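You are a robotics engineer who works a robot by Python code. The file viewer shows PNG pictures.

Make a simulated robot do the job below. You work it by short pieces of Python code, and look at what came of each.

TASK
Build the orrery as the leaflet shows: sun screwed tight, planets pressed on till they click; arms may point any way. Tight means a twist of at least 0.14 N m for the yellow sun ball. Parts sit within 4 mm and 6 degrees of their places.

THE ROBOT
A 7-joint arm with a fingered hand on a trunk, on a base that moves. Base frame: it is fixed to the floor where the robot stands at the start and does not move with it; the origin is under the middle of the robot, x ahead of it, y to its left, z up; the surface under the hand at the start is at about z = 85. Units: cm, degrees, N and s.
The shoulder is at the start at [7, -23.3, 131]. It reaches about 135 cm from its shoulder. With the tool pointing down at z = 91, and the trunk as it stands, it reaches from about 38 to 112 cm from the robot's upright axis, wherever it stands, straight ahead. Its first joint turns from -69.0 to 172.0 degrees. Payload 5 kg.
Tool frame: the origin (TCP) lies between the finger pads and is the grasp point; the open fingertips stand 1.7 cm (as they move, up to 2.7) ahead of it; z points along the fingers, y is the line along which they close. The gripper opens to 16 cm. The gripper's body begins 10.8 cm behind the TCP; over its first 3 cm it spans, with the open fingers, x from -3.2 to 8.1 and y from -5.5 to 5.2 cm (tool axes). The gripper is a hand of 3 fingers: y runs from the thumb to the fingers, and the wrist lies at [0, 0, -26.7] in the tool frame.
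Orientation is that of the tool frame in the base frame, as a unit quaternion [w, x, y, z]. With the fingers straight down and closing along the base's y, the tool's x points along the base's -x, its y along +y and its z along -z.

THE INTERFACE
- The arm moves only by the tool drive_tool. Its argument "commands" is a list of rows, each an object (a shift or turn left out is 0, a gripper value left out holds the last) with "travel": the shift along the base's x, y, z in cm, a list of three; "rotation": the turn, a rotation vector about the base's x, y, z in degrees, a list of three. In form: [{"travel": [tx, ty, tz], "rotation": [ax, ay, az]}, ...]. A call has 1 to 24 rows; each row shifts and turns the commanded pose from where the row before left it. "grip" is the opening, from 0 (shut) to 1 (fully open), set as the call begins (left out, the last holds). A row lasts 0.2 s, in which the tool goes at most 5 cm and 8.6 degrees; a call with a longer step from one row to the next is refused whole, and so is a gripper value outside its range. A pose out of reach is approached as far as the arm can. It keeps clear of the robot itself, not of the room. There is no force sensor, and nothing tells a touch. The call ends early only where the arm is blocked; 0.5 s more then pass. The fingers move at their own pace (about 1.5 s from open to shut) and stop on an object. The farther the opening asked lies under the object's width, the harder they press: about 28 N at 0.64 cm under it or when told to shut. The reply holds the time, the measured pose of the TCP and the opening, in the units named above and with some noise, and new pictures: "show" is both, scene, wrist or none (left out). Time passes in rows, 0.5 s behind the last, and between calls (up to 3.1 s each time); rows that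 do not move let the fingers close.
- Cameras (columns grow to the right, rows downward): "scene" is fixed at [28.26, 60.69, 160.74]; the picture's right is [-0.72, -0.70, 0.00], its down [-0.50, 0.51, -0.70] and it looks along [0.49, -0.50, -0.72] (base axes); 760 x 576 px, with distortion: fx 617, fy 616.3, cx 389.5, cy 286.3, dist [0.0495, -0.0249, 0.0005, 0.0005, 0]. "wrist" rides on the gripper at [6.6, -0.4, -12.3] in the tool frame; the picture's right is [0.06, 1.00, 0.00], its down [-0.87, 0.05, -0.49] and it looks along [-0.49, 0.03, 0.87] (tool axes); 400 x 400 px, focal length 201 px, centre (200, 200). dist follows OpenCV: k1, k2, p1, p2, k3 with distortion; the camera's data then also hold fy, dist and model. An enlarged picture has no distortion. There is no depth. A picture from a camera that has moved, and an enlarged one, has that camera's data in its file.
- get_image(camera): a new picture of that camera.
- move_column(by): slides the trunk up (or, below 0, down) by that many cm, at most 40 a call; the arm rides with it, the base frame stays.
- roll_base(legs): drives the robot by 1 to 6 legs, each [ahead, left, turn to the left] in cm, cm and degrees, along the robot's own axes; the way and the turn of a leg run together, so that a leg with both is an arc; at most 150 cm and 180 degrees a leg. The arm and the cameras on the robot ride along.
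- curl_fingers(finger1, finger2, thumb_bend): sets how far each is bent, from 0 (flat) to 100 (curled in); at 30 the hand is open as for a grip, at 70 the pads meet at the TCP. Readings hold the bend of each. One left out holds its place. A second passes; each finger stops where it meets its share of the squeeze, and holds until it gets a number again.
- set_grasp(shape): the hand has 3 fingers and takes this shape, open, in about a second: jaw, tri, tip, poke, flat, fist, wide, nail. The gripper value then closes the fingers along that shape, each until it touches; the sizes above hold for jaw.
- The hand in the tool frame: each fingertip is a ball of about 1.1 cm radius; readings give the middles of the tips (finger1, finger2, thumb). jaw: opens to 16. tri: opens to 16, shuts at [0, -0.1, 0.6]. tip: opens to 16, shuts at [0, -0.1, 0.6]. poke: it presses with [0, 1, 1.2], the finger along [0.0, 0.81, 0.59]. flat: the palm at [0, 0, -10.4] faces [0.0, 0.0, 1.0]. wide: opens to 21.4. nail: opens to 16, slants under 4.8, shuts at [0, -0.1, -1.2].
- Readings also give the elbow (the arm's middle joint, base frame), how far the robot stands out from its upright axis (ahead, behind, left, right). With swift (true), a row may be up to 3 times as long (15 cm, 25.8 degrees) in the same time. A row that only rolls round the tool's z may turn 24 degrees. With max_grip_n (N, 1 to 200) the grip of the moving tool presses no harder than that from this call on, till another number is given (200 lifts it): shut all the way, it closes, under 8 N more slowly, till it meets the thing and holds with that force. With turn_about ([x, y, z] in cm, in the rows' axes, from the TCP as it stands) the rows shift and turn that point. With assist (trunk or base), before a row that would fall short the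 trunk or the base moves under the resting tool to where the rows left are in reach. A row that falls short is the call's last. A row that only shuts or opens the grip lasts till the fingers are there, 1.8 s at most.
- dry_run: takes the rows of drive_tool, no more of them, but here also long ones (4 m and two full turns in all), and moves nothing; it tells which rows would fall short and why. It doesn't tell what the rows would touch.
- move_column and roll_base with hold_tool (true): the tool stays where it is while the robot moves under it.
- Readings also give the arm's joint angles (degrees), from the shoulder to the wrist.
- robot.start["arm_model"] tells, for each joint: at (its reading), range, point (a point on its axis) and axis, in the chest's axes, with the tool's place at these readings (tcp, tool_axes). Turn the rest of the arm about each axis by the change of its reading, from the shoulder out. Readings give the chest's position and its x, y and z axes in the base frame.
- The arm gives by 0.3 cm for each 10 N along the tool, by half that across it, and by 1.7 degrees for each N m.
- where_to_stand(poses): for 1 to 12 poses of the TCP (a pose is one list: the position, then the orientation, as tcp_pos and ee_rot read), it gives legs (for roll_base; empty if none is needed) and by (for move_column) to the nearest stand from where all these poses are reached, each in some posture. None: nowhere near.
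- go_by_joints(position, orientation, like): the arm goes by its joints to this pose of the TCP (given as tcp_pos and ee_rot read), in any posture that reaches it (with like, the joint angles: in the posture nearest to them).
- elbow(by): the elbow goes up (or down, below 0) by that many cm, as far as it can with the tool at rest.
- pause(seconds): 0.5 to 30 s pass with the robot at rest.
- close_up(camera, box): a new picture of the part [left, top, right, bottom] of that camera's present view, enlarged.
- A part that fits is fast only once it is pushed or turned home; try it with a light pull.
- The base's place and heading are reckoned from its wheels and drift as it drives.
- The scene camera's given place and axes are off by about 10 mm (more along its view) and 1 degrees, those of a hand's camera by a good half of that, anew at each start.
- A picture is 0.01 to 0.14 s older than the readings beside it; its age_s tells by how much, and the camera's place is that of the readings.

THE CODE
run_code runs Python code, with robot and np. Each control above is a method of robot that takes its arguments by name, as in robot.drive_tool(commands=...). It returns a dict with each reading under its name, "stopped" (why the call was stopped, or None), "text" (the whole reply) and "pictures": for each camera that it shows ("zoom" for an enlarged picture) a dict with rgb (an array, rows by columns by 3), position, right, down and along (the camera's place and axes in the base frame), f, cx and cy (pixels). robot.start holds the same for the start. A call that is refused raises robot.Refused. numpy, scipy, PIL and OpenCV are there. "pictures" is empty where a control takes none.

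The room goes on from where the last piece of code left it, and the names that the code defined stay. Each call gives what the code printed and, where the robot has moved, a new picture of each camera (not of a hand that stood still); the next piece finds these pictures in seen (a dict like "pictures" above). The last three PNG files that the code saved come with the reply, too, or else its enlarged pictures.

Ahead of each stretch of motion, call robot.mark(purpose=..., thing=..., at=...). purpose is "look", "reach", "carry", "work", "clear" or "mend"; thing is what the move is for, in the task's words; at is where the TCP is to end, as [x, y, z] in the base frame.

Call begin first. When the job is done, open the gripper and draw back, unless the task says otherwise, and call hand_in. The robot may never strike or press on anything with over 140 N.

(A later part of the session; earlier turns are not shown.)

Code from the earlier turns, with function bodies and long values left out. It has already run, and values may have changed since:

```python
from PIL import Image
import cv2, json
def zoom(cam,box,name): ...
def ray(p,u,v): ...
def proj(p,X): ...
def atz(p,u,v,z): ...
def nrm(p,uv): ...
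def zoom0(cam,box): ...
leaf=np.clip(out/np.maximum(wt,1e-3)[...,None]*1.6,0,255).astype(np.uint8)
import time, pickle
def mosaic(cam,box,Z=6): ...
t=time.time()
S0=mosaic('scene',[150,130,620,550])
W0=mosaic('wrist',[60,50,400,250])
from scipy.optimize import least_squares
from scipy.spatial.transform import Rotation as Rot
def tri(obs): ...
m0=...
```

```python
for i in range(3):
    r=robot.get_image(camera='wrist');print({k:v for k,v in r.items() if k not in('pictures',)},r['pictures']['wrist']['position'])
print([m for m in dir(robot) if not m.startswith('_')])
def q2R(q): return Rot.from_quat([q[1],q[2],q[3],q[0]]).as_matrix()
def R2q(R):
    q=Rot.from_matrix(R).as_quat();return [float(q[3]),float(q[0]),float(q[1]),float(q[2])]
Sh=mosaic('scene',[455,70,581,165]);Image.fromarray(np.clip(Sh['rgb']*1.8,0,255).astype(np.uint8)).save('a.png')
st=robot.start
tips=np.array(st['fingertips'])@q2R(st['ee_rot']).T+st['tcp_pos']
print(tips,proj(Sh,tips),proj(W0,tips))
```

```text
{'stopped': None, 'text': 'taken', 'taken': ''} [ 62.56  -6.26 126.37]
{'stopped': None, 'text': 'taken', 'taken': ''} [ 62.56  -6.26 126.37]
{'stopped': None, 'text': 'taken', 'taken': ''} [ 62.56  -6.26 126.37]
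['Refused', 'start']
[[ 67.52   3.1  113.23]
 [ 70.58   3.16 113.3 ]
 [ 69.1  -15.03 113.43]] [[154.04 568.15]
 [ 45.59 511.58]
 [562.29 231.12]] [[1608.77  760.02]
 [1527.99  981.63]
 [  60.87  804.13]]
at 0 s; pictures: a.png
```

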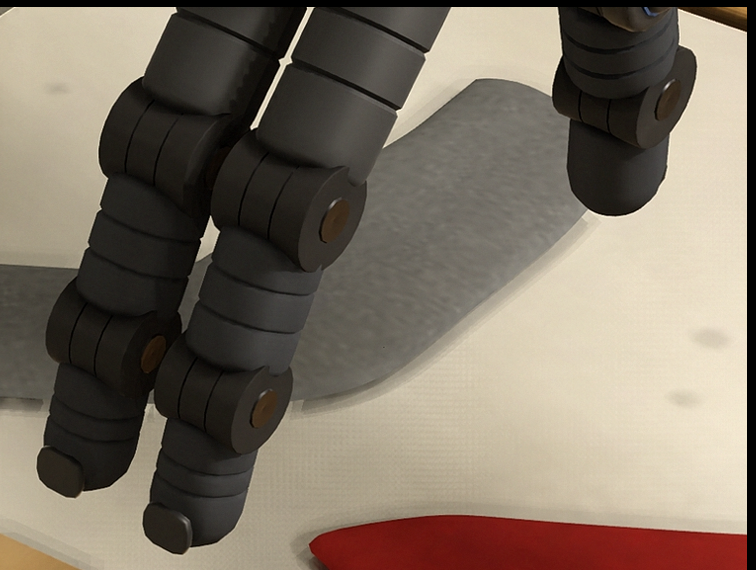

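```python
from scipy.ndimage import map_coordinates, gaussian_filter
def prep(p):
    if '_g' not in p:
        p['_g']=cv2.GaussianBlur(np.sqrt(p['rgb'].astype(np.float32)+4)*12,(0,0),0.9)
    return p['_g']
def edges(p,P,N,s):
    g=prep(p);t=np.arange(-s-1,s+1.01,0.5)
    xy=P[:,None,:]+t[None,:,None]*N[:,None,:]
    v=np.stack([map_coordinates(g[...,c],[xy[...,1]-0.5,xy[...,0]-0.5],order=1,mode='nearest') for c in range(3)],-1)
    d=np.linalg.norm(v[:,2:]-v[:,:-2],axis=-1);tt=t[1:-1]
    dw=d*np.exp(-0.5*(tt/(s*0.9))**2)
    i=np.clip(dw.argmax(1),1,len(tt)-2);k=np.arange(len(P))
    a,b,c=d[k,i-1],d[k,i],d[k,i+1]
    off=np.clip(0.5*(a-c)/np.minimum(a-2*b+c,-1e-6),-1,1)*0.5
    return P+(tt[i]+off)[:,None]*N,b
def dirs(p,uv):
    uv=np.atleast_2d(uv);d=np.c_[(uv[:,0]-p['cx'])/p['f'],(uv[:,1]-p['cy'])/p['f'],np.ones(len(uv))]
    return d/np.linalg.norm(d,axis=1)[:,None]
def fit_ball(p,uv,rpx,arc=(0,360),s=(8,4,2.5)):
    """arc in degrees in the picture (0 right, 90 down). returns centre uv, angular radius, edge pts"""
    a=dirs(p,uv)[0];al=rpx/p['f']*a[2]
    th=np.radians(np.concatenate([np.arange(x,y,4.) for x,y in np.array(arc).reshape(-1,2)]))
    for ss in s:
        e1=np.cross([0,1,0],a);e1/=np.linalg.norm(e1);e2=np.cross(a,e1)
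        def pts(al):
            D=a*np.cos(al)+np.sin(al)*(np.cos(th)[:,None]*e1+np.sin(th)[:,None]*e2)
            return D[:,:2]/D[:,2:]*p['f']+[p['cx'],p['cy']]
        P=pts(al);N=pts(al*1.01)-P;N/=np.linalg.norm(N,axis=1)[:,None]
        E,w=edges(p,P,N,ss);D=dirs(p,E)
        def res(x):
            aa=dirs(p,x[:2])[0];return (np.arccos(np.clip(D@aa,-1,1))*p['f']-x[2])
        x=least_squares(res,np.r_[a[:2]/a[2]*p['f']+[p['cx'],p['cy']],al*p['f']],loss='cauchy',f_scale=0.7).x
        a=dirs(p,x[:2])[0];al=x[2]/p['f']
    return x[:2],al,E,float(np.median(np.abs(res(x))))
def crop(p,uv,h,marks=(),sc=None,gain=1.5,size=300,lines=()):
    u,v=int(uv[0]),int(uv[1]);sc=size/(2*h)
    M=np.array([[1/sc,0,u-h+0.5/sc-0.5],[0,1/sc,v-h+0.5/sc-0.5]])
    im=cv2.warpAffine(p['rgb'],M,(size,size),flags=cv2.INTER_CUBIC|cv2.WARP_INVERSE_MAP)
    im=np.clip(255*(im/255.)**(1/gain),0,255).astype(np.uint8)
    cols=[(255,0,0),(0,255,0),(0,200,255),(255,0,255)]
    for j,m in enumerate(marks):
        for q in np.atleast_2d(m):
            cv2.circle(im,(int(((q[0]-u+h)*sc-0.5)*16),int(((q[1]-v+h)*sc-0.5)*16)),14,cols[j%4],-1,cv2.LINE_AA,4)
    return im
def sheet(ims,n,name):
    ims=list(ims)
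    while len(ims)%n: ims.append(np.zeros_like(ims[0]))
    Image.fromarray(np.vstack([np.hstack(ims[i:i+n]) for i in range(0,len(ims),n)])).save(name)
ims=[];BALL={}
rad={'sun':(62,52),'jup':(46,38),'mars':(24,20),'ura':(31,27),'ven':(26,24),'mer':(20,17),'nep':(29,26),'ear':(25,23)}
for k,(r1,r2) in rad.items():
    for nm,p,uv,r in(('S0',S0,np.array(m0[k][0])*2,r1),('W0',W0,m0[k][1],r2)):
        c,al,E,e=fit_ball(p,uv,r,s=(4,2.5,2));BALL[nm,k]=(c,al);print(k,nm,c,round(al*1000,2),round(e,2));ims.append(crop(p,c,r*1.5,[E,c],size=200))
for k,nm,p,uv,r,arc in(('f1','Sh',Sh,(198,500),47,(10,95)),('f2','Sh',Sh,(90,446),47,(10,95)),('th','Sh',Sh,(616,168),47,(20,175)),('f1','W0',W0,(1578,838),86,(160,300)),('f2','W0',W0,(1497,1038),78,(160,290)),('th','W0',W0,(90,865),86,(260,380))):
    c,al,E,e=fit_ball(p,uv,r,arc);BALL[nm,k]=(c,al);print(k,nm,c,round(al*1000,2),round(e,2),1.1/np.sin(al));ims.append(crop(p,c,r*1.5,[E,c],size=200))
sheet(ims,6,'a.png')
```

```text
sun S0 [1696.52  299.71] 16.71 0.28
sun W0 [ 625.76 1064.17] 42.29 0.14
jup S0 [1699.51  537.47] 12.3 0.42
jup W0 [843.08 899.15] 31.57 0.28
mars S0 [1863.88  640.27] 6.2 0.12
mars W0 [836.57 734.38] 15.95 0.31
ura S0 [1972.    536.86] 8.13 0.15
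ura W0 [672.48 742.92] 21.63 0.24
ven S0 [2072.89  449.2 ] 6.87 0.1
ven W0 [509.82 746.73] 18.49 0.08
mer S0 [1807.47  464.06] 5.51 0.4
mer W0 [690.18 893.56] 14.5 0.18
nep S0 [1911.88  368.61] 7.75 0.1
nep W0 [536.39 902.43] 20.68 0.28
ear S0 [2009.74  288.46] 6.64 0.09
ear W0 [383.49 905.89] 16.86 0.13
f1 Sh [196.75 498.68] 12.29 0.22 89.47026823847862
f2 Sh [ 89.12 442.78] 12.24 0.28 89.84881139832355
th Sh [616.77 167.25] 11.74 0.18 93.6713450149374
f1 W0 [1574.1   833.08] 58.07 0.22 18.951882794533304
f2 W0 [1495.92 1038.91] 55.69 0.25 19.7629547275203
th W0 [ 84.39 865.73] 66.92 0.24 16.450980215077905
at 0 s; pictures: a.png
```

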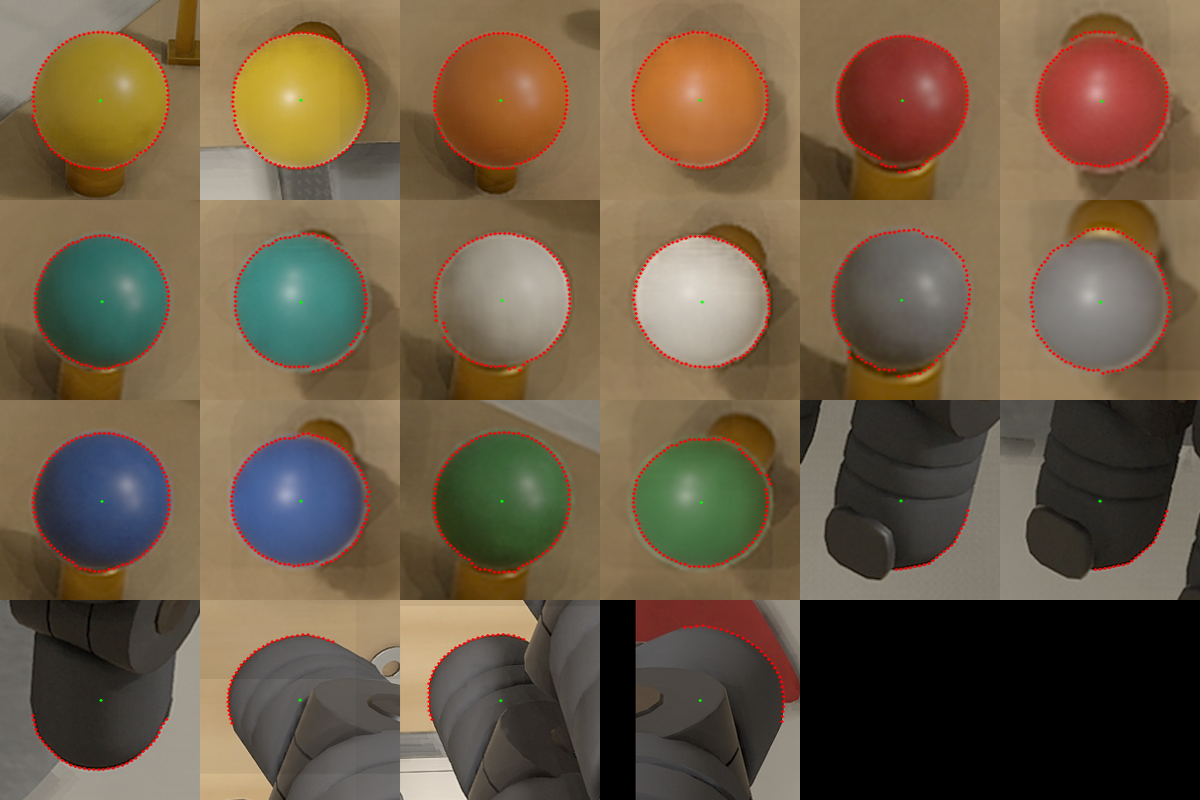

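```python
def fit_circ(p,X,r,n=(0,0,1),arc=(0,360),s=(6,3,2),fixr=False):
    """circle in 3D, centre slides in its plane; arc is measured from the camera-facing side (0 = near, 180 = far)"""
    n=np.array(n,float);X=np.array(X,float)
    e1=p['position']-X;e1-=n*(e1@n);e1/=np.linalg.norm(e1);e2=np.cross(n,e1)
    th=np.radians(np.concatenate([np.arange(x,y,3.) for x,y in np.array(arc).reshape(-1,2)]))
    U=np.cos(th)[:,None]*e1+np.sin(th)[:,None]*e2
    T=-np.sin(th)[:,None]*e1+np.cos(th)[:,None]*e2
    for ss in s:
        P=proj(p,X+r*U);Tn=proj(p,X+r*U+1e-3*T)-P;Tn/=np.linalg.norm(Tn,axis=1)[:,None];N=np.c_[Tn[:,1],-Tn[:,0]]
        E,w=edges(p,P,N,ss)
        def res(x):
            return ((proj(p,X+x[0]*e1+x[1]*e2+(r if fixr else x[2])*U)-E)*N).sum(1)
        x=least_squares(res,[0,0,r],loss='cauchy',f_scale=0.7,x_scale=0.02).x
        e=float(np.median(np.abs(res(x))));X=X+x[0]*e1+x[1]*e2
        if not fixr: r=x[2]
    return X,r,E,e
# ---- bundle adjustment
RM=np.array([[0.0613,0.9981,-0.0011],[-0.8696,0.0528,-0.4909],[-0.4899,0.0311,0.8713]]).T  # cam axes in tool
RM=Rot.from_matrix(RM).as_matrix();PM=np.array([6.6,-0.4,-12.3])
CAL={'scene':np.zeros(6),'wrist':np.zeros(6)}
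def nomR(p): return Rot.from_matrix(np.c_[p.get('right0',p['right']),p.get('down0',p['down']),p.get('along0',p['along'])]).as_matrix()
def campose(p,c):
    R=nomR(p);return p.get('position0',p['position'])+R@c[:3],R@Rot.from_rotvec(np.radians(c[3:6])).as_matrix()
def cal(p):
    for k in('position','right','down','along'):
        p.setdefault(k+'0',np.array(p[k],float))
    o,R=campose(p,CAL[p['cam']]);p['position']=o;p['right'],p['down'],p['along']=R.T
    return p
def toolpose(p):
    R=nomR(p)@RM.T;return p.get('position0',p['position'])-R@PM,R
VIEW={'S0':S0,'W0':W0,'Sh':Sh};OBS=[];HOBS=[];ZG={};KNOWN={}
def BA(verbose=True,jit=(0.04,0.08)):
    names=sorted({o[1] for o in OBS});ix={n:i for i,n in enumerate(names)}
    wv=sorted({o[0] for o in OBS if VIEW[o[0]]['cam']=='wrist'});iv={n:i for i,n in enumerate(wv)}
    gs=sorted(set(ZG[n] for n in names if n in ZG));ig={g:i for i,g in enumerate(gs)}
    X0=[]
    for n in names:
        ob=[(cal(VIEW[o[0]]),o[2]) for o in OBS if o[1]==n]
        X0.append(KNOWN[n][0] if n in KNOWN else PT[n] if n in PT else tri(ob)[0])
    X0=np.array(X0);nv=len(wv);N=len(names)
    x0=np.r_[CAL['scene'],CAL['wrist'],np.zeros(6*nv),X0.ravel(),[np.mean([X0[ix[n],2] for n in names if ZG.get(n)==g]) for g in gs]]
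    vs=sorted({o[0] for o in OBS});byv={v:[o for o in OBS if o[0]==v] for v in vs}
    dat={v:(np.array([ix[o[1]] for o in byv[v]]),np.array([o[2] for o in byv[v]],float),np.array([o[3] for o in byv[v]],float),nomR(VIEW[v]),VIEW[v]['position0']) for v in vs}
    def res(x,det=False):
        c={'scene':x[:6],'wrist':x[6:12]};J=x[12:12+6*nv].reshape(-1,6);X=x[12+6*nv:12+6*nv+3*N].reshape(-1,3);Z=x[12+6*nv+3*N:]
        dR={k:Rot.from_rotvec(np.radians(c[k][3:])).as_matrix() for k in c}
        r=[x[:3]/[.8,.8,1.3],x[3:6]/1,x[6:9]/.6,x[9:12]/.6,(J/np.repeat(jit,3)).ravel()];D={}
        for v in vs:
            p=VIEW[v];I,UV,SG,R0,o0=dat[v];o=o0+R0@c[p['cam']][:3];R=R0@dR[p['cam']]
            if v in iv: o=o+J[iv[v],:3];R=Rot.from_rotvec(np.radians(J[iv[v],3:])).as_matrix()@R
            Y=(X[I]-o)@R;e=Y[:,:2]/Y[:,2:]*p['f']+[p['cx'],p['cy']]-UV;r.append((e/SG[:,None]).ravel());D[v]=e
        H=[]
        for v,Xt,uv,sg in HOBS:
            p=VIEW[v];Y=(RM@dR['wrist']).T@(np.array(Xt)-PM-RM@c['wrist'][:3]);e=Y[:2]/Y[2]*p['f']+[p['cx'],p['cy']]-uv;r.append(e/sg);H.append(e)
        r.append(np.array([(X[ix[n],2]-Z[ig[g]])/0.01 for n,g in ZG.items() if n in ix]))
        for n,(Xk,sg) in KNOWN.items():
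            if n in ix: r.append((X[ix[n]]-Xk)/sg)
        if det: return D,H,J,X,Z
        return np.concatenate(r)
    sol=least_squares(res,x0,loss='soft_l1',f_scale=2);x=sol.x
    CAL['scene']=x[:6];CAL['wrist']=x[6:12];D,H,J,X,Z=res(x,True)
    for n in names: PT[n]=X[ix[n]]
    for p in VIEW.values(): cal(p)
    cov=np.sqrt(np.diag(np.linalg.inv(sol.jac.T@sol.jac)))
    print('cal',CAL,'\nsd',cov[:12],'\nZ',dict(zip(gs,Z.round(3))),cov[12+6*nv+3*N:],'cost',round(sol.cost,1))
    if verbose:
        for v in vs:
            print(v,'rms',np.sqrt((D[v]**2).mean()).round(2),J[iv[v]] if v in iv else '',[(o[1],e.round(1).tolist()) for o,e in zip(byv[v],D[v]) if np.abs(e).max()>2.5*o[3]])
        print('hand',np.array(H).round(1).tolist())
PT={}
for k,(a,b) in m0.items():
    if (('S0',k) in BALL):
        OBS+= [('S0',k,BALL['S0',k][0],0.7),('W0',k,BALL['W0',k][0],0.7)]
    elif k not in('postsh',): OBS+=[('S0',k,np.array(a)*2+1,2.),('W0',k,np.array(b)+.5,1.5)]
for k in('Lnep','Lura','Ljup','Lmars','Lc'): ZG[k]='board'
for k in('aJ','aV','aE'): ZG[k]='hub'
tp,Rt=toolpose(W0);print(tp)
for k,t in zip(('f1','f2','th'),[[1.53,9.0,0.65],[-1.5,9.03,0.62],[0,-9.19,0.5]]):
    KNOWN[k+'_0']=(tp+Rt@t,0.08);OBS.append(('Sh',k+'_0',BALL['Sh',k][0],2.));HOBS.append(('W0',t,BALL['W0',k][0],6.))
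BA()
for k,v in PT.items(): print(k,v, (np.linalg.norm(v-W0['position'])*np.sin(BALL['W0',k][1]),np.linalg.norm(v-S0['position'])*np.sin(BALL['S0',k][1])) if ('S0',k) in BALL else '')
```

```text
[ 69.16  -5.86 114.07]
cal {'scene': array([-0.1 ,  0.61,  0.39, -0.49, -0.49, -0.49]), 'wrist': array([ 0.01, -0.41, -0.68,  0.79,  0.21, -0.14])} 
sd [0.37 0.34 0.61 0.24 0.26 0.22 0.11 0.1  0.07 0.32 0.28 0.2 ] 
Z {'board': np.float64(86.227), 'hub': np.float64(87.159)} [0.26 0.3 ] cost 6.4
S0 rms 0.67  []
Sh rms 0.16  []
W0 rms 0.36 [ 0.    0.   -0.    0.    0.01  0.  ] []
hand [[-0.1, 0.1], [1.2, -0.9], [-1.2, 0.1]]
Lc [ 61.28 -11.83  86.23] 
Ljup [58.82  5.57 86.23] 
Lmars [58.34 10.54 86.23] 
Lnep [60.28 -9.44 86.23] 
Lura [59.8  -4.43 86.23] 
aE [90.43 -7.05 87.16] 
aJ [ 62.99 -21.35  87.16] 
aV [ 88.28 -22.51  87.16] 
dial [68.17 -9.19 87.68] 
ear [ 84.33 -21.5   87.87] (np.float64(0.7993217854122056), np.float64(0.8165902365020639))
f1_0 [ 67.64   3.14 113.43] 
f2_0 [ 70.67   3.17 113.46] 
jup [82.68 -4.69 88.42] (np.float64(1.3783951713838065), np.float64(1.3696599195382066))
mars [76.69 -5.31 87.7 ] (np.float64(0.6666772399076102), np.float64(0.6780953076826436))
mer [ 83.21 -10.28  87.69] (np.float64(0.647882959796356), np.float64(0.6363552000333523))
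nep [ 83.74 -15.85  88.04] (np.float64(0.9406745831286351), np.float64(0.9223173796781883))
pinMa [75.88 30.99 91.33] 
postb [65.01 21.31 87.76] 
sat [ 78.25 -22.01  88.58] 
sun [ 89.97 -12.55  89.17] (np.float64(2.001935403400336), np.float64(1.992966576507997))
th_0 [ 69.14 -15.06 113.57] 
ura [ 77.23 -10.89  87.98] (np.float64(0.9076641976387962), np.float64(0.9173163245123626))
ven [ 77.79 -16.48  87.83] (np.float64(0.8002824386493818), np.float64(0.8024578381512014))
wash [77.49 26.06 86.25]
at 0 s; pictures: none, as the robot has not moved
```

```python
zb=86.23
hub0={'aN':(410,508),'aS':(190,798),'aMa':(308,787),'aU':(280,895),'aMe':(551,1009),'aJ':(1283,308),'aE':(782,210),'aV':(967,121)}
pinb={'aN':(113,760),'aS':(417,613),'aMa':(460,693),'aU':(577,1149),'aMe':(614,1070),'aJ':(1149,220),'aE':(713,277),'aV':(887,127)}
pint={'aN':(70,651),'aS':(402,533),'aMa':(452,632),'aU':(567,1063),'aMe':(611,1038),'aJ':(1162,153),'aE':(712,226),'aV':(890,86)}
ims=[];ARM={}
def height_on(p,uv,xy):
    o,d=ray(p,*uv);t=((np.array(xy)-o[:2])@d[:2])/(d[:2]@d[:2]);X=o+t*d;return X[2],np.linalg.norm(X[:2]-xy)
for k,uv in hub0.items():
    X,r,E,e=fit_circ(S0,atz(S0,uv[0]*2+1,uv[1]*2+1,87.16),1.4,s=(5,3,2))
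    b=atz(S0,pinb[k][0]*2+1,pinb[k][1]*2+1,zb+0.3);d=b-X;h=height_on(S0,np.array(pint[k])*2+1,b[:2])
    ARM[k]=dict(hub=X,pin=b,L=np.hypot(*d[:2]),ang=np.degrees(np.arctan2(d[1],d[0])),top=h[0]-zb)
    print(k,X,round(r,3),round(e,2),'L',round(ARM[k]['L'],2),'ang',round(ARM[k]['ang'],1),'pin',b,'top',round(h[0]-zb,2),round(h[1],2))
    ims.append(crop(S0,proj(S0,X)[0],80,[E,proj(S0,X)]))
for k,uv,z,r in(('dial',(1089,358),87.68,1.4),('wash',(517,624),zb+.12,1.2),('col',(242,845),zb+1.4,0.95)):
    X,r,E,e=fit_circ(S0,atz(S0,uv[0]*2+1,uv[1]*2+1,z),r,s=(5,3,2));print(k,X,r,e);ims.append(crop(S0,proj(S0,X)[0],80,[E,proj(S0,X)]))
ims.append(crop(S0,(1525,1110),50))
sheet(ims,4,'a.png')
X,r,E,e=fit_circ(S0,[68.17,-9.19,zb+.2],5.5,s=(15,5,2));print('dial disc',X,r,e)
X,r,E,e=fit_circ(S0,[65.0,21.3,87.7],9,s=(20,5,2),arc=(100,260));print('base',X,r,e)
print(height_on(S0,(1525,1121),PT['postb'][:2]),height_on(S0,(1526,1088),PT['postb'][:2]))
print('block',atz(S0,2268,885,zb+1.0))
for c in((37,757),(903,81),(1372,293),(582,1222)): print('corner',atz(S0,c[0]*2,c[1]*2,zb))
```

```text
aN [86.83 25.41 87.16] 1.358 0.99 L 19.97 ang 96.3 pin [84.65 45.26 86.53] top 8.66 0.07
aS [79.68 44.07 87.16] 1.38 0.85 L 14.84 ang -83.0 pin [81.48 29.34 86.53] top 6.45 0.01
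aMa [76.29 39.84 87.16] 1.358 0.82 L 8.82 ang -91.9 pin [76.   31.02 86.53] top 5.06 0.1
aU [72.49 44.16 87.16] 1.33 0.78 L 17.73 ang -174.1 pin [54.85 42.34 86.53] top 7.91 0.04
aMe [59.94 39.22 87.16] 1.403 1.14 L 3.68 ang -176.2 pin [56.27 38.98 86.53] top 3.17 0.01
aJ [ 62.97 -21.28  87.16] 1.179 0.33 L 11.1 ang -10.1 pin [ 73.9  -23.23  86.53] top 5.47 0.08
aE [90.41 -6.98 87.16] 1.193 0.24 L 7.11 ang 97.9 pin [89.43  0.06 86.53] top 4.26 0.05
aV [ 88.23 -22.46  87.16] 1.193 0.27 L 5.2 ang 42.4 pin [ 92.08 -18.96  86.53] top 3.55 0.02
dial [68.18 -9.16 87.68] 1.268741617429193 0.3174509834654996
wash [77.48 26.09 86.35] 1.1051502164340643 0.12173807535243163
col [75.69 43.96 87.63] 0.8052583608519872 0.29937570912913647
dial disc [68.18 -9.21 86.43] 5.515781670016506 0.15751451787054838
base [64.88 21.44 87.7 ] 8.84613113427545 0.6375857893624733
(np.float64(97.56124630632542), np.float64(0.0093288272635123)) (np.float64(98.67329204569145), np.float64(0.012461566395915934))
block [62.56 -5.89 87.23]
corner [87.66 47.68 86.23]
corner [ 95.14 -24.08  86.23]
corner [ 60.41 -27.38  86.23]
corner [52.64 44.12 86.23]
at 0 s; pictures: a.png
```

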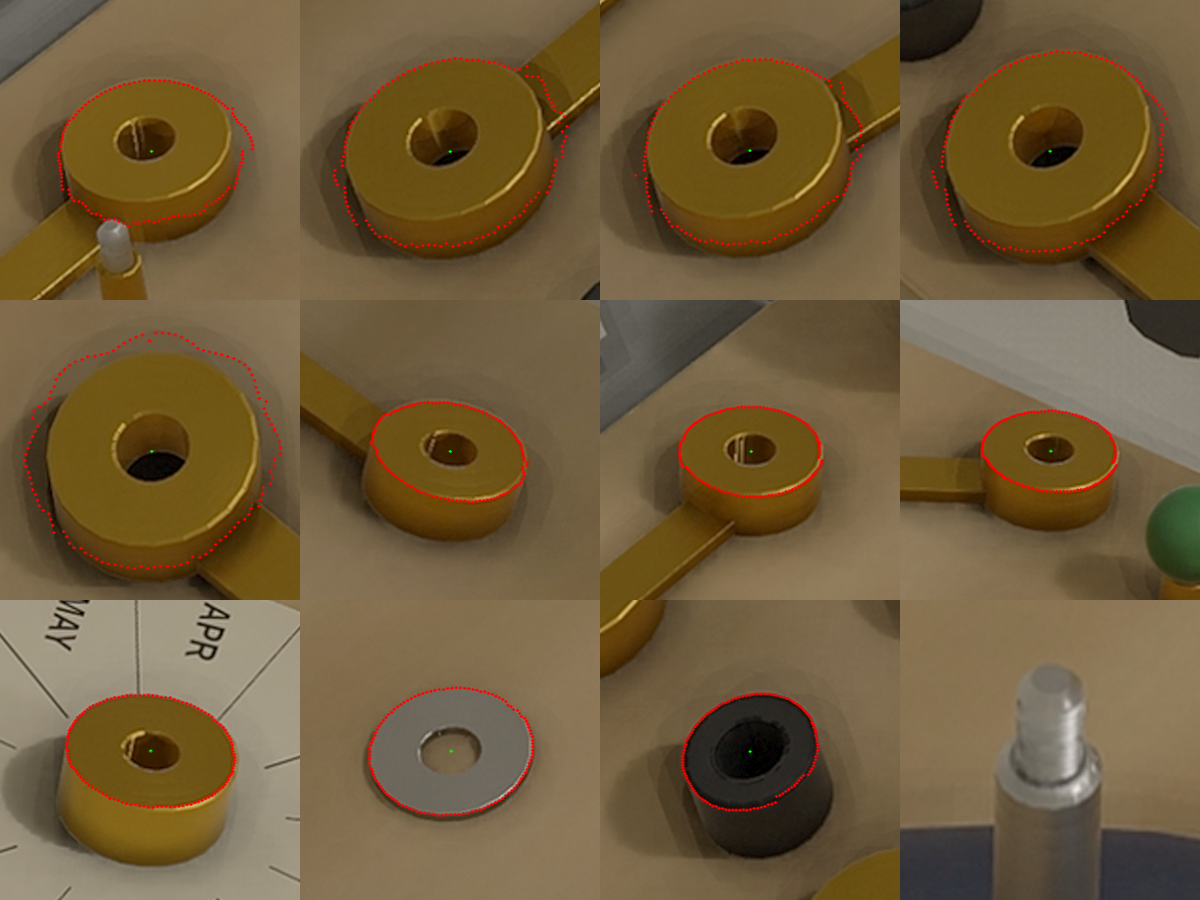

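```python
for k,uv in hub0.items():
    X,r,E,e=fit_circ(S0,atz(S0,uv[0]*2+1,uv[1]*2+1,87.16),1.2,s=(4,3,2))
    b=ARM[k]['pin'];d=b-X;ARM[k].update(hub=X,L=np.hypot(*d[:2]),ang=np.degrees(np.arctan2(d[1],d[0])))
    print(k,X,round(r,3),round(e,2),round(ARM[k]['L'],2),round(ARM[k]['ang'],1))
Sf=mosaic('scene',[0,0,480,400],Z=3);cal(Sf)
Image.fromarray(np.clip(255*(Sf['rgb']/255.)**0.75,0,255).astype(np.uint8)).save('a.png')
```

```text
aN [87.05 25.35 87.16] 1.181 0.37 20.05 96.9
aS [79.89 44.02 87.16] 1.194 0.28 14.76 -83.8
aMa [76.48 39.78 87.16] 1.188 0.38 8.77 -93.1
aU [72.65 44.08 87.16] 1.187 0.46 17.88 -174.4
aMe [59.96 39.19 87.16] 1.19 0.21 3.69 -176.7
aJ [ 62.97 -21.28  87.16] 1.178 0.41 11.1 -10.1
aE [90.41 -6.98 87.16] 1.191 0.3 7.11 97.9
aV [ 88.24 -22.46  87.16] 1.192 0.32 5.2 42.4
at 0 s; pictures: a.png
```

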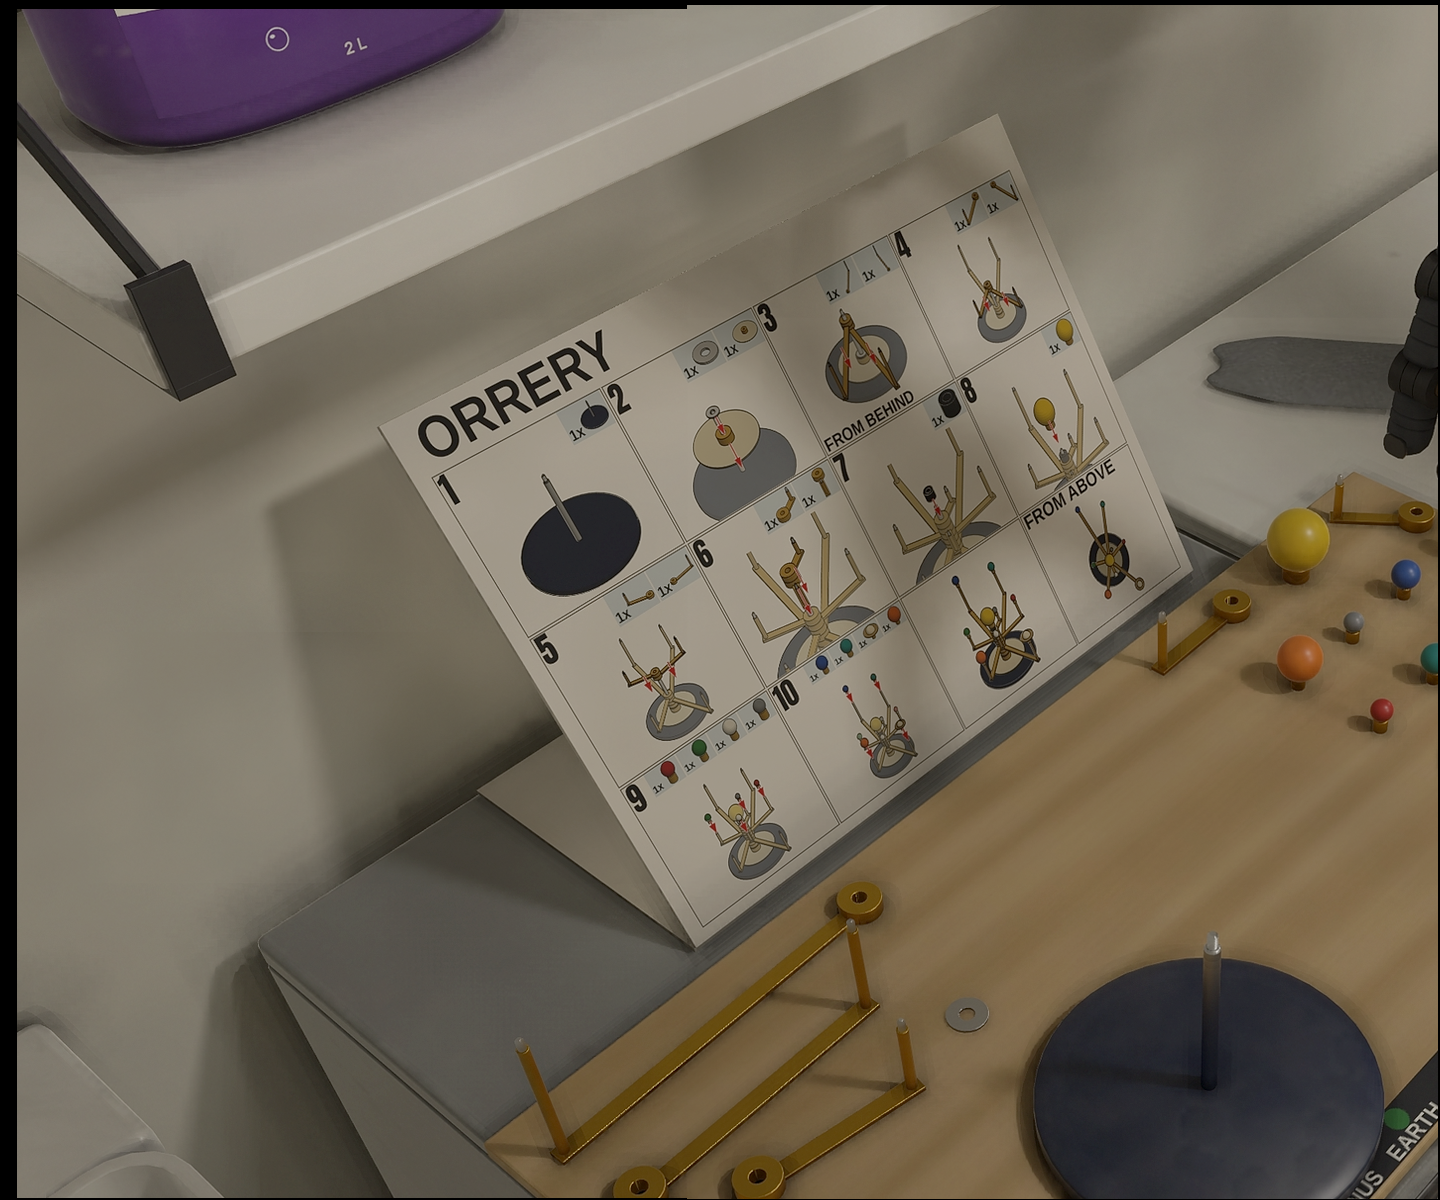

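```python
print('washer back corner',atz(Sf,259,943,85),'back',atz(Sf,560,735,85),'leaf BL',atz(Sf,697,948,85),'BR',atz(Sf,1192,570,85))
BL=atz(Sf,697,948,85);BR=atz(Sf,1192,570,85);u=(BR-BL)/np.linalg.norm(BR-BL)
o,d=ray(Sf,378,428);t=((BL-o)@u)/(d@u);print('leaf TL',o+t*d)
o,d=ray(Sf,998,115);t=((BR-o)@u)/(d@u);print('leaf TR',o+t*d)
for z in(115,120,125,130,135):
    a=atz(Sf,235,357,z);b=atz(Sf,990,5,z);c=atz(Sf,17,295,z)
    print(z,a,b,c,'thick',height_on(Sf,(210,300),a[:2])[0]-z,'bottle w',np.linalg.norm(atz(Sf,110,140,z+2)-atz(Sf,500,25,z+2)))
def Rphi(phi):
    c,s=np.cos(np.radians(phi)),np.sin(np.radians(phi));return np.array([[c,s,0],[s,-c,0],[0,0,-1.]])
print(Rphi(180))
def dry(path,p0,phi0):
    rows=[];p0=np.array(p0,float)
    for p,phi in path:
        rows.append(dict(travel=(np.array(p)-p0).tolist(),rotation=[0,0,float(phi-phi0)]));p0=np.array(p,float);phi0=phi
    return robot.dry_run(commands=rows)
print(dry([([68.2,-9.2,89],180),([68.2,-9.2,103],220),([65,21.3,103],315),([65,21.3,90],315)],st['tcp_pos'],180))
```

```text
washer back corner [109.01  49.15  85.  ] back [111.88  28.7   85.  ] leaf BL [92.06 32.73 85.  ] BR [96.35 -9.49 85.  ]
leaf TL [107.31  34.28 111.1 ]
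leaf TR [111.27  -7.98 111.23]
115 [110.85  38.13 115.  ] [116.35 -12.15 115.  ] [123.4  42.9 115. ] thick 2.8630591020524605 bottle w 21.702883206036187
120 [101.67  40.65 120.  ] [106.56  -4.04 120.  ] [112.83  44.9  120.  ] thick 2.545174740694364 bottle w 19.181229030885497
125 [ 92.5   43.18 125.  ] [ 96.78   4.07 125.  ] [102.26  46.9  125.  ] thick 2.2272903793362673 bottle w 16.65957485573479
130 [ 83.33  45.71 130.  ] [ 86.99  12.18 130.  ] [ 91.69  48.89 130.  ] thick 1.9094060179781422 bottle w 14.137920680584095
135 [ 74.15  48.23 135.  ] [ 77.21  20.28 135.  ] [ 81.13  50.89 135.  ] thick 1.5915216566200456 bottle w 11.616266505433387
[[-1.  0.  0.]
 [ 0.  1.  0.]
 [ 0.  0. -1.]]
{'stopped': None, 'text': 'every row is in reach\nfingertips at the last pose, as now bent (base frame): [[59.7, 14.0, 89.5], [57.6, 16.1, 89.5], [71.5, 27.9, 89.7]]', 'every row is in reach': '', 'fingertips at the last pose, as now bent (base frame)': [[59.7, 14.0, 89.5], [57.6, 16.1, 89.5], [71.5, 27.9, 89.7]], 'pictures': {}}
at 0 s; pictures: scene, wrist
```

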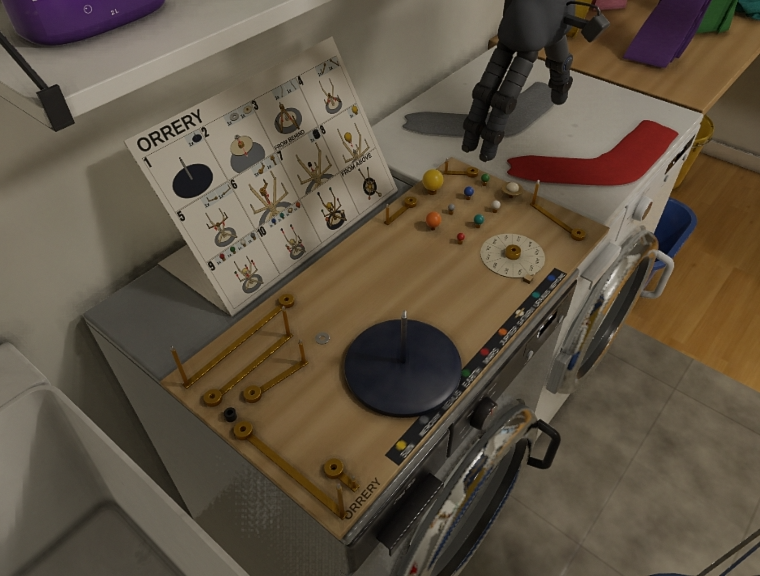

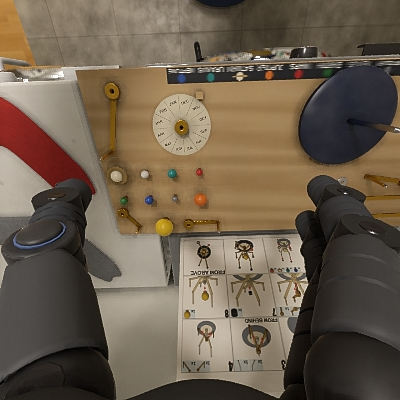

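```python
from scipy.spatial.transform import Slerp
CMD=dict(p=np.array([69.12,-5.85,114.0]),R=Rphi(180),phi=180.)
LAST={};LOG=[]
def report(r):
    LAST.clear();LAST.update(r);LOG.append({k:v for k,v in r.items() if k not in('pictures','text')})
    R=q2R(r['ee_rot']);e=np.degrees(Rot.from_matrix(R@CMD['R'].T).as_rotvec())
    print('t',r['t'],'tcp',r['tcp_pos'],'err',np.array(r['tcp_pos'])-CMD['p'],'rot',e,'w',r['grip_width'],'tips',r['fingertips'],'j',r['joint angles'],'STOP '+str(r['stopped']) if r['stopped'] else '')
    return r
def send(P,RR,**kw):
    rows=[];p,R=CMD['p'],CMD['R']
    for a,b in zip(P,RR):
        rows.append(dict(travel=[round(float(x),4) for x in a-p],rotation=[round(float(x),4) for x in np.degrees(Rot.from_matrix(b@R.T).as_rotvec())]));p,R=a,b
    if kw.pop('dry',False):
        r=robot.dry_run(commands=rows[:24]);print(len(rows),r['text']);return r
    for i in range(0,len(rows),24):
        r=robot.drive_tool(commands=rows[i:i+24],**kw);n=min(i+24,len(rows))-1
        CMD['p'],CMD['R']=np.array(P[n]),RR[n]
        if r['stopped']: print(r['text']);break
    return report(r)
def path(way,v=4.0,w=8.0,rnd=3.0,ease=True):
    """way: list of (pos, phi[, tilt rotvec in base]); corners rounded; returns poses per row"""
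    K=[np.r_[CMD['p'],CMD['phi'],CMD.get('tilt',np.zeros(3))]]
    for x in way:
        K.append(np.r_[x[0],x[1] if len(x)>1 and x[1] is not None else K[-1][3],x[2] if len(x)>2 else K[-1][4:]])
    K=np.array(K,float)
    cost=lambda a,b:max(np.linalg.norm(a[:3]-b[:3])/v,np.linalg.norm(np.r_[a[4:6]-b[4:6],a[3]-b[3]+a[6]-b[6]])/w,1e-6)
    Q=[K[0]]
    for i in range(1,len(K)-1):
        fa=min(0.45,rnd/max(np.linalg.norm(K[i,:3]-K[i-1,:3]),1e-6));fb=min(0.45,rnd/max(np.linalg.norm(K[i,:3]-K[i+1,:3]),1e-6))
        A=K[i]+(K[i-1]-K[i])*fa;B=K[i]+(K[i+1]-K[i])*fb
        for t in np.linspace(0,1,9): Q.append((1-t)**2*A+2*t*(1-t)*K[i]+t*t*B)
    Q.append(K[-1]);Q=np.array(Q)
    s=np.r_[0,np.cumsum([cost(a,b) for a,b in zip(Q[:-1],Q[1:])])];L=s[-1]
    if ease and L>1.2:
        n=int(np.ceil(L+1.3));wt=np.ones(n);wt[0]=0.6;wt[-1]=0.35;wt[-2]=min(wt[-2],0.75)
    else: wt=np.ones(max(1,int(np.ceil(L))))
    ss=np.cumsum(wt)/wt.sum()*L
    X=np.array([np.interp(ss,s,Q[:,j]) for j in range(7)]).T
    return X[:,:3],[Rot.from_rotvec(np.radians(x[4:])).as_matrix()@Rphi(x[3]) for x in X],K[-1]
def go(way,v=4.0,w=8.0,rnd=3.0,ease=True,hold=0,**kw):
    P,RR,k=path(way,v,w,rnd,ease);P=list(P)+[P[-1]]*hold;RR=RR+[RR[-1]]*hold
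    d=kw.get('dry',False);r=send(P,RR,**kw)
    if not d: CMD['phi']=k[3];CMD['tilt']=k[4:]
    return r
def mark(purpose,thing,at): robot.mark(purpose=purpose,thing=thing,at=[round(float(x),2) for x in at])
way=[([71,-6,123],180,[0,-20,0])]
go(way,dry=True)
mark('look','shelf above the parts',[71,-6,123])
r=go(way)
W1=mosaic('wrist',[60,0,400,400],Z=3);cal(W1);Image.fromarray(W1['rgb']).save('a.png');print(toolpose(W1)[0],r['ee_rot'],r['trunk travel left (down, up)'])
```

```text
4 every row is in reach
fingertips at the last pose, as now bent (base frame): [[69.8, 3.1, 121.9], [72.6, 3.1, 123.0], [71.1, -15.1, 122.6]]
t 2.0 tcp [70.99, -5.72, 123.01] err [-0.01  0.28  0.01] rot [-0.09 -0.15 -0.13] w 16.03 tips [[1.58, 9.0, 0.64], [-1.59, 9.02, 0.63], [-0.02, -9.19, 0.5]] j [133.9, 26.7, -111.6, 118.7, -70.9, 13.4, 90.3] 
[ 70.88  -5.82 123.2 ] [0.175, 0.001, 0.985, -0.001] [-70.0, 24.0]
at 2 s; pictures: scene, wrist, a.png
```

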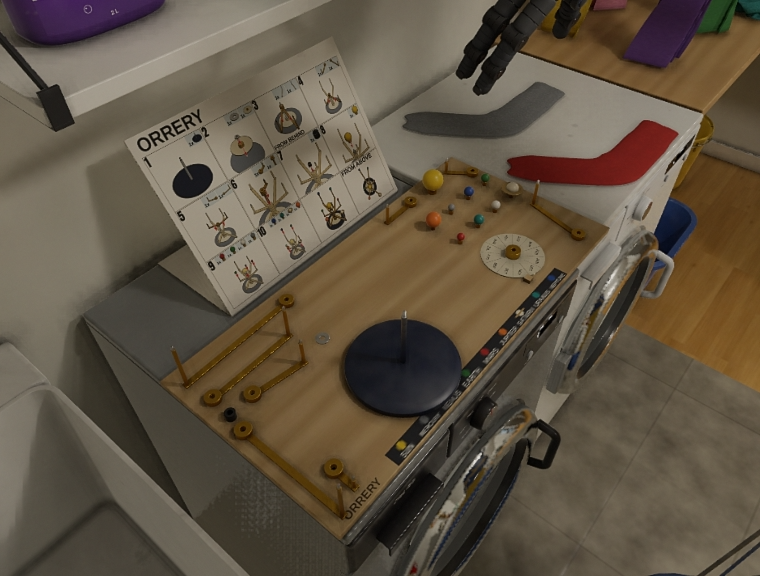

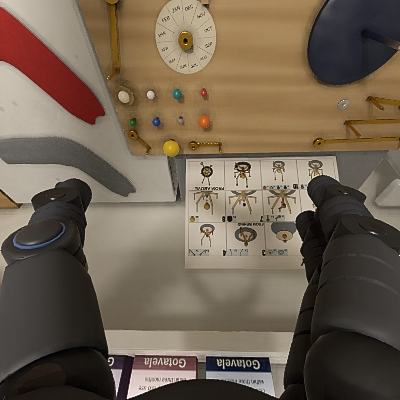

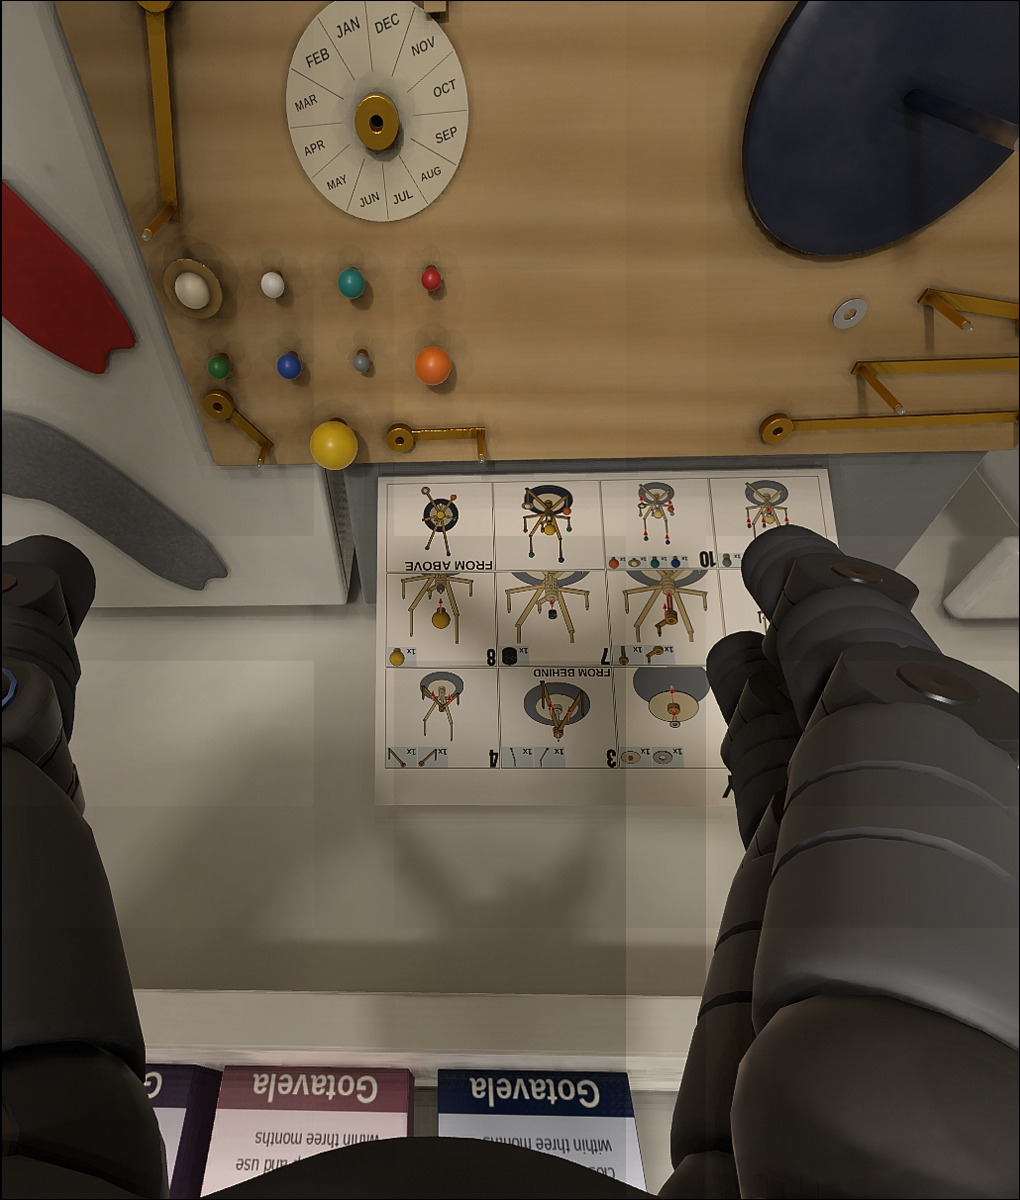

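```python
W1b=mosaic('wrist',[100,10,400,170]);cal(W1b);VIEW['W1']=W1b
RAD={'sun':2.0,'jup':1.38,'mars':.67,'ura':.92,'ven':.8,'mer':.645,'nep':.93,'ear':.81}
def autoobs(vn,balls=(),hubs=(),s=(10,4,2),sg=0.8):
    p=VIEW[vn];ims=[]
    for k in balls:
        uv=proj(p,PT[k])[0];d=(PT[k]-p['position'])@p['along'];rp=RAD[k]/d*p['f']
        if not(rp<uv[0]<p['rgb'].shape[1]-rp and rp<uv[1]<p['rgb'].shape[0]-rp): continue
        c,al,E,e=fit_ball(p,uv,rp,s=s);rr=np.linalg.norm(PT[k]-p['position'])*np.sin(al)
        ok=e<0.6 and abs(rr/RAD[k]-1)<0.05;print(k,(c-uv).round(1),round(rr,3),round(e,2),ok)
        if ok: OBS.append((vn,k,c,sg))
        ims.append(crop(p,c,rp*1.5,[E,c],size=200))
    for k in hubs:
        uv=proj(p,PT[k])[0];d=(PT[k]-p['position'])@p['along'];rp=RAD[k]/d*p['f']
        if not(rp<uv[0]<p['rgb'].shape[1]-rp and rp<uv[1]<p['rgb'].shape[0]-rp): continue
        X,rr,E,e=fit_circ(p,PT[k],RAD[k],s=s);c=proj(p,X)[0];ok=e<0.7 and abs(rr/RAD[k]-1)<0.04;print(k,(c-uv).round(1),round(rr,3),round(e,2),ok)
        if ok: OBS.append((vn,k,c,sg))
        ims.append(crop(p,c,rp*1.5,[E,c],size=200))
    return ims
for k in ARM: PT[k]=ARM[k]['hub'];RAD[k]=1.19;ZG[k]='hub'
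RAD.update(dial=1.27,wash=1.1);PT['wash']=np.array([77.48,26.09,86.35])
OBS[:]=[o for o in OBS if not(o[1] in('aJ','aV','aE','dial') or (o[1]=='wash' and o[0]=='S0'))]
ims=autoobs('S0',hubs=list(ARM)+['dial','wash'],s=(3,2))+autoobs('W0',hubs=['aJ','aV','aE','dial'],s=(3,2))
ims=autoobs('W1',balls=list(rad),hubs=['aV','aE','dial','aN','wash'],s=(6,3,2));sheet(ims,7,'a.png')
PT={k:v for k,v in PT.items()}
BA()
cal(W1);cal(Sf)
n=np.cross(ray(Sf,235,357)[1],ray(Sf,990,5)[1])
for uv in((150,990),(690,996)):
    o,d=ray(W1,*uv);print('shelf bottom edge',o+d*((Sf['position']-o)@n)/(d@n))
```

```text
aN [-0. -0.] 1.181 0.38 True
aS [ 0. -0.] 1.194 0.27 True
aMa [-0. -0.] 1.188 0.36 True
aU [ 0. -0.] 1.187 0.46 True
aMe [0. 0.] 1.19 0.22 True
aJ [-0. -0.] 1.178 0.43 True
aE [-0.  0.] 1.191 0.3 True
aV [0. 0.] 1.192 0.32 True
dial [-1.2  0.3] 1.269 0.3 True
wash [ 0.  -0.1] 1.105 0.12 True
aJ [-2.7  1.3] 1.198 0.09 True
aV [-0.4  0.2] 1.199 0.26 True
aE [-1.2 -0.4] 1.194 0.21 True
dial [-0.8  0.6] 1.29 0.22 True
sun [-2.2 -0.4] 2.006 0.1 True
jup [-2.1 -0.6] 1.377 0.29 True
mars [-1.8 -0.2] 0.681 0.2 True
ura [-1.5 -0.9] 0.932 0.24 True
ven [-2.6 -1. ] 0.8 0.05 True
mer [-2.2 -1.1] 0.651 0.18 True
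nep [-2.5 -0.7] 0.937 0.29 True
ear [-1.6 -1.4] 0.824 0.26 True
aV [-2.5 -0.6] 1.199 0.29 True
aE [-3.  -1.2] 1.199 0.13 True
dial [-3.1  0.3] 1.267 0.47 True
aN [-6.9 -2.6] 1.189 0.33 True
wash [-5.  -2.1] 1.093 0.12 True
cal {'scene': array([-0.12,  0.38,  0.57, -0.6 , -0.46, -0.47]), 'wrist': array([-0.05, -0.43, -0.69,  0.75,  0.38,  0.01])} 
sd [0.29 0.19 0.43 0.13 0.18 0.16 0.08 0.07 0.07 0.19 0.19 0.16] 
Z {'board': np.float64(86.348), 'hub': np.float64(87.164)} [0.2  0.21] cost 9.1
S0 rms 0.59  []
Sh rms 0.26  []
W0 rms 0.37 [-0.    0.   -0.01 -0.02  0.02  0.03] []
W1 rms 0.24 [-0.01 -0.    0.01  0.04 -0.   -0.03] []
hand [[-0.3, -0.3], [1.4, -1.8], [-0.9, 3.3]]
shelf bottom edge [ 93.72 -16.95 127.91]
shelf bottom edge [ 91.23   7.85 127.83]
at 2 s; pictures: a.png
```

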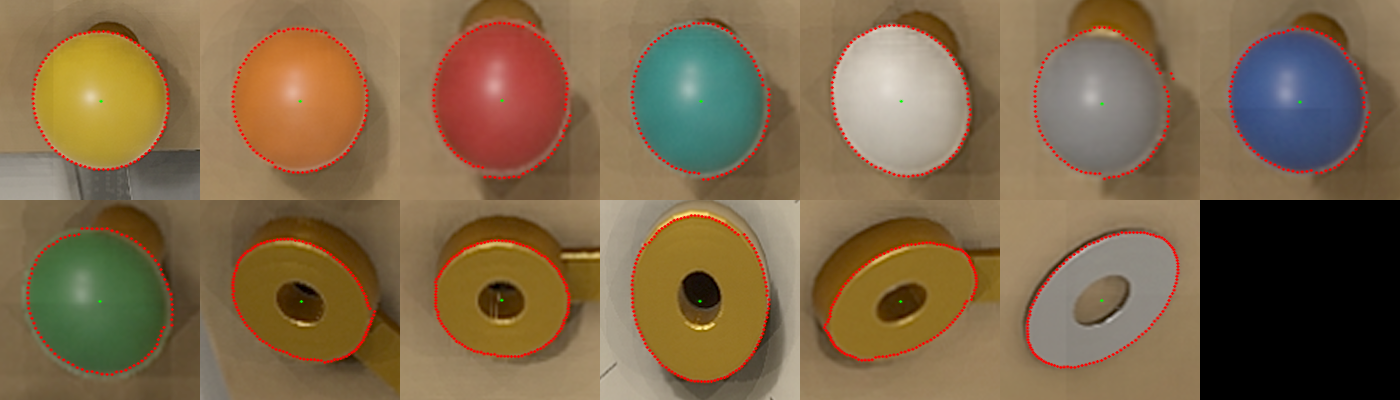

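```python
d=PT['dial'];print(d)
way=[([d[0],d[1],94.5],315,[0,0,0])]
go(way,dry=True)
mark('reach','month dial',[d[0],d[1],88.9])
r=go(way,grip=0.28)
W2=mosaic('wrist',[70,40,330,300]);cal(W2);VIEW['W2']=W2;print(toolpose(W2)[0])
Image.fromarray(W2['rgb']).resize((1040,1040)).save('a.png')
def sview(X,h=63,Z=6):
    u,v=proj(cal(dict(robot.start['pictures']['scene'],cam='scene')),X)[0]
    return cal(mosaic('scene',[int(u-h),int(v-h*0.75),int(u-h)+2*h,int(v-h*0.75)+int(1.5*h)+1],Z))
def show(p,name,g=1.4,sc=1):
    im=np.clip(255*(p['rgb']/255.)**(1/g),0,255).astype(np.uint8)
    if sc!=1: im=cv2.resize(im,None,fx=sc,fy=sc,interpolation=cv2.INTER_AREA if sc<1 else cv2.INTER_CUBIC)
    Image.fromarray(im).save(name)
S2=sview([d[0],d[1],93]);show(S2,'b.png')
```

```text
[68.17 -9.13 87.71]
19 every row is in reach
fingertips at the last pose, as now bent (base frame): [[62.8, -16.5, 94.0], [60.7, -14.3, 94.0], [74.6, -2.5, 94.1]]
t 6.7 tcp [68.17, -8.92, 94.58] err [0.   0.21 0.08] rot [0.04 0.11 0.08] w 4.52 tips [[1.49, 3.22, 0.64], [-1.49, 3.18, 0.62], [0.0, -3.52, 0.46]] j [116.3, 24.5, -126.5, 114.9, -58.0, 11.5, -49.1] 
[68.15 -9.01 94.6 ]
at 7 s; pictures: scene, wrist, a.png, b.png
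```

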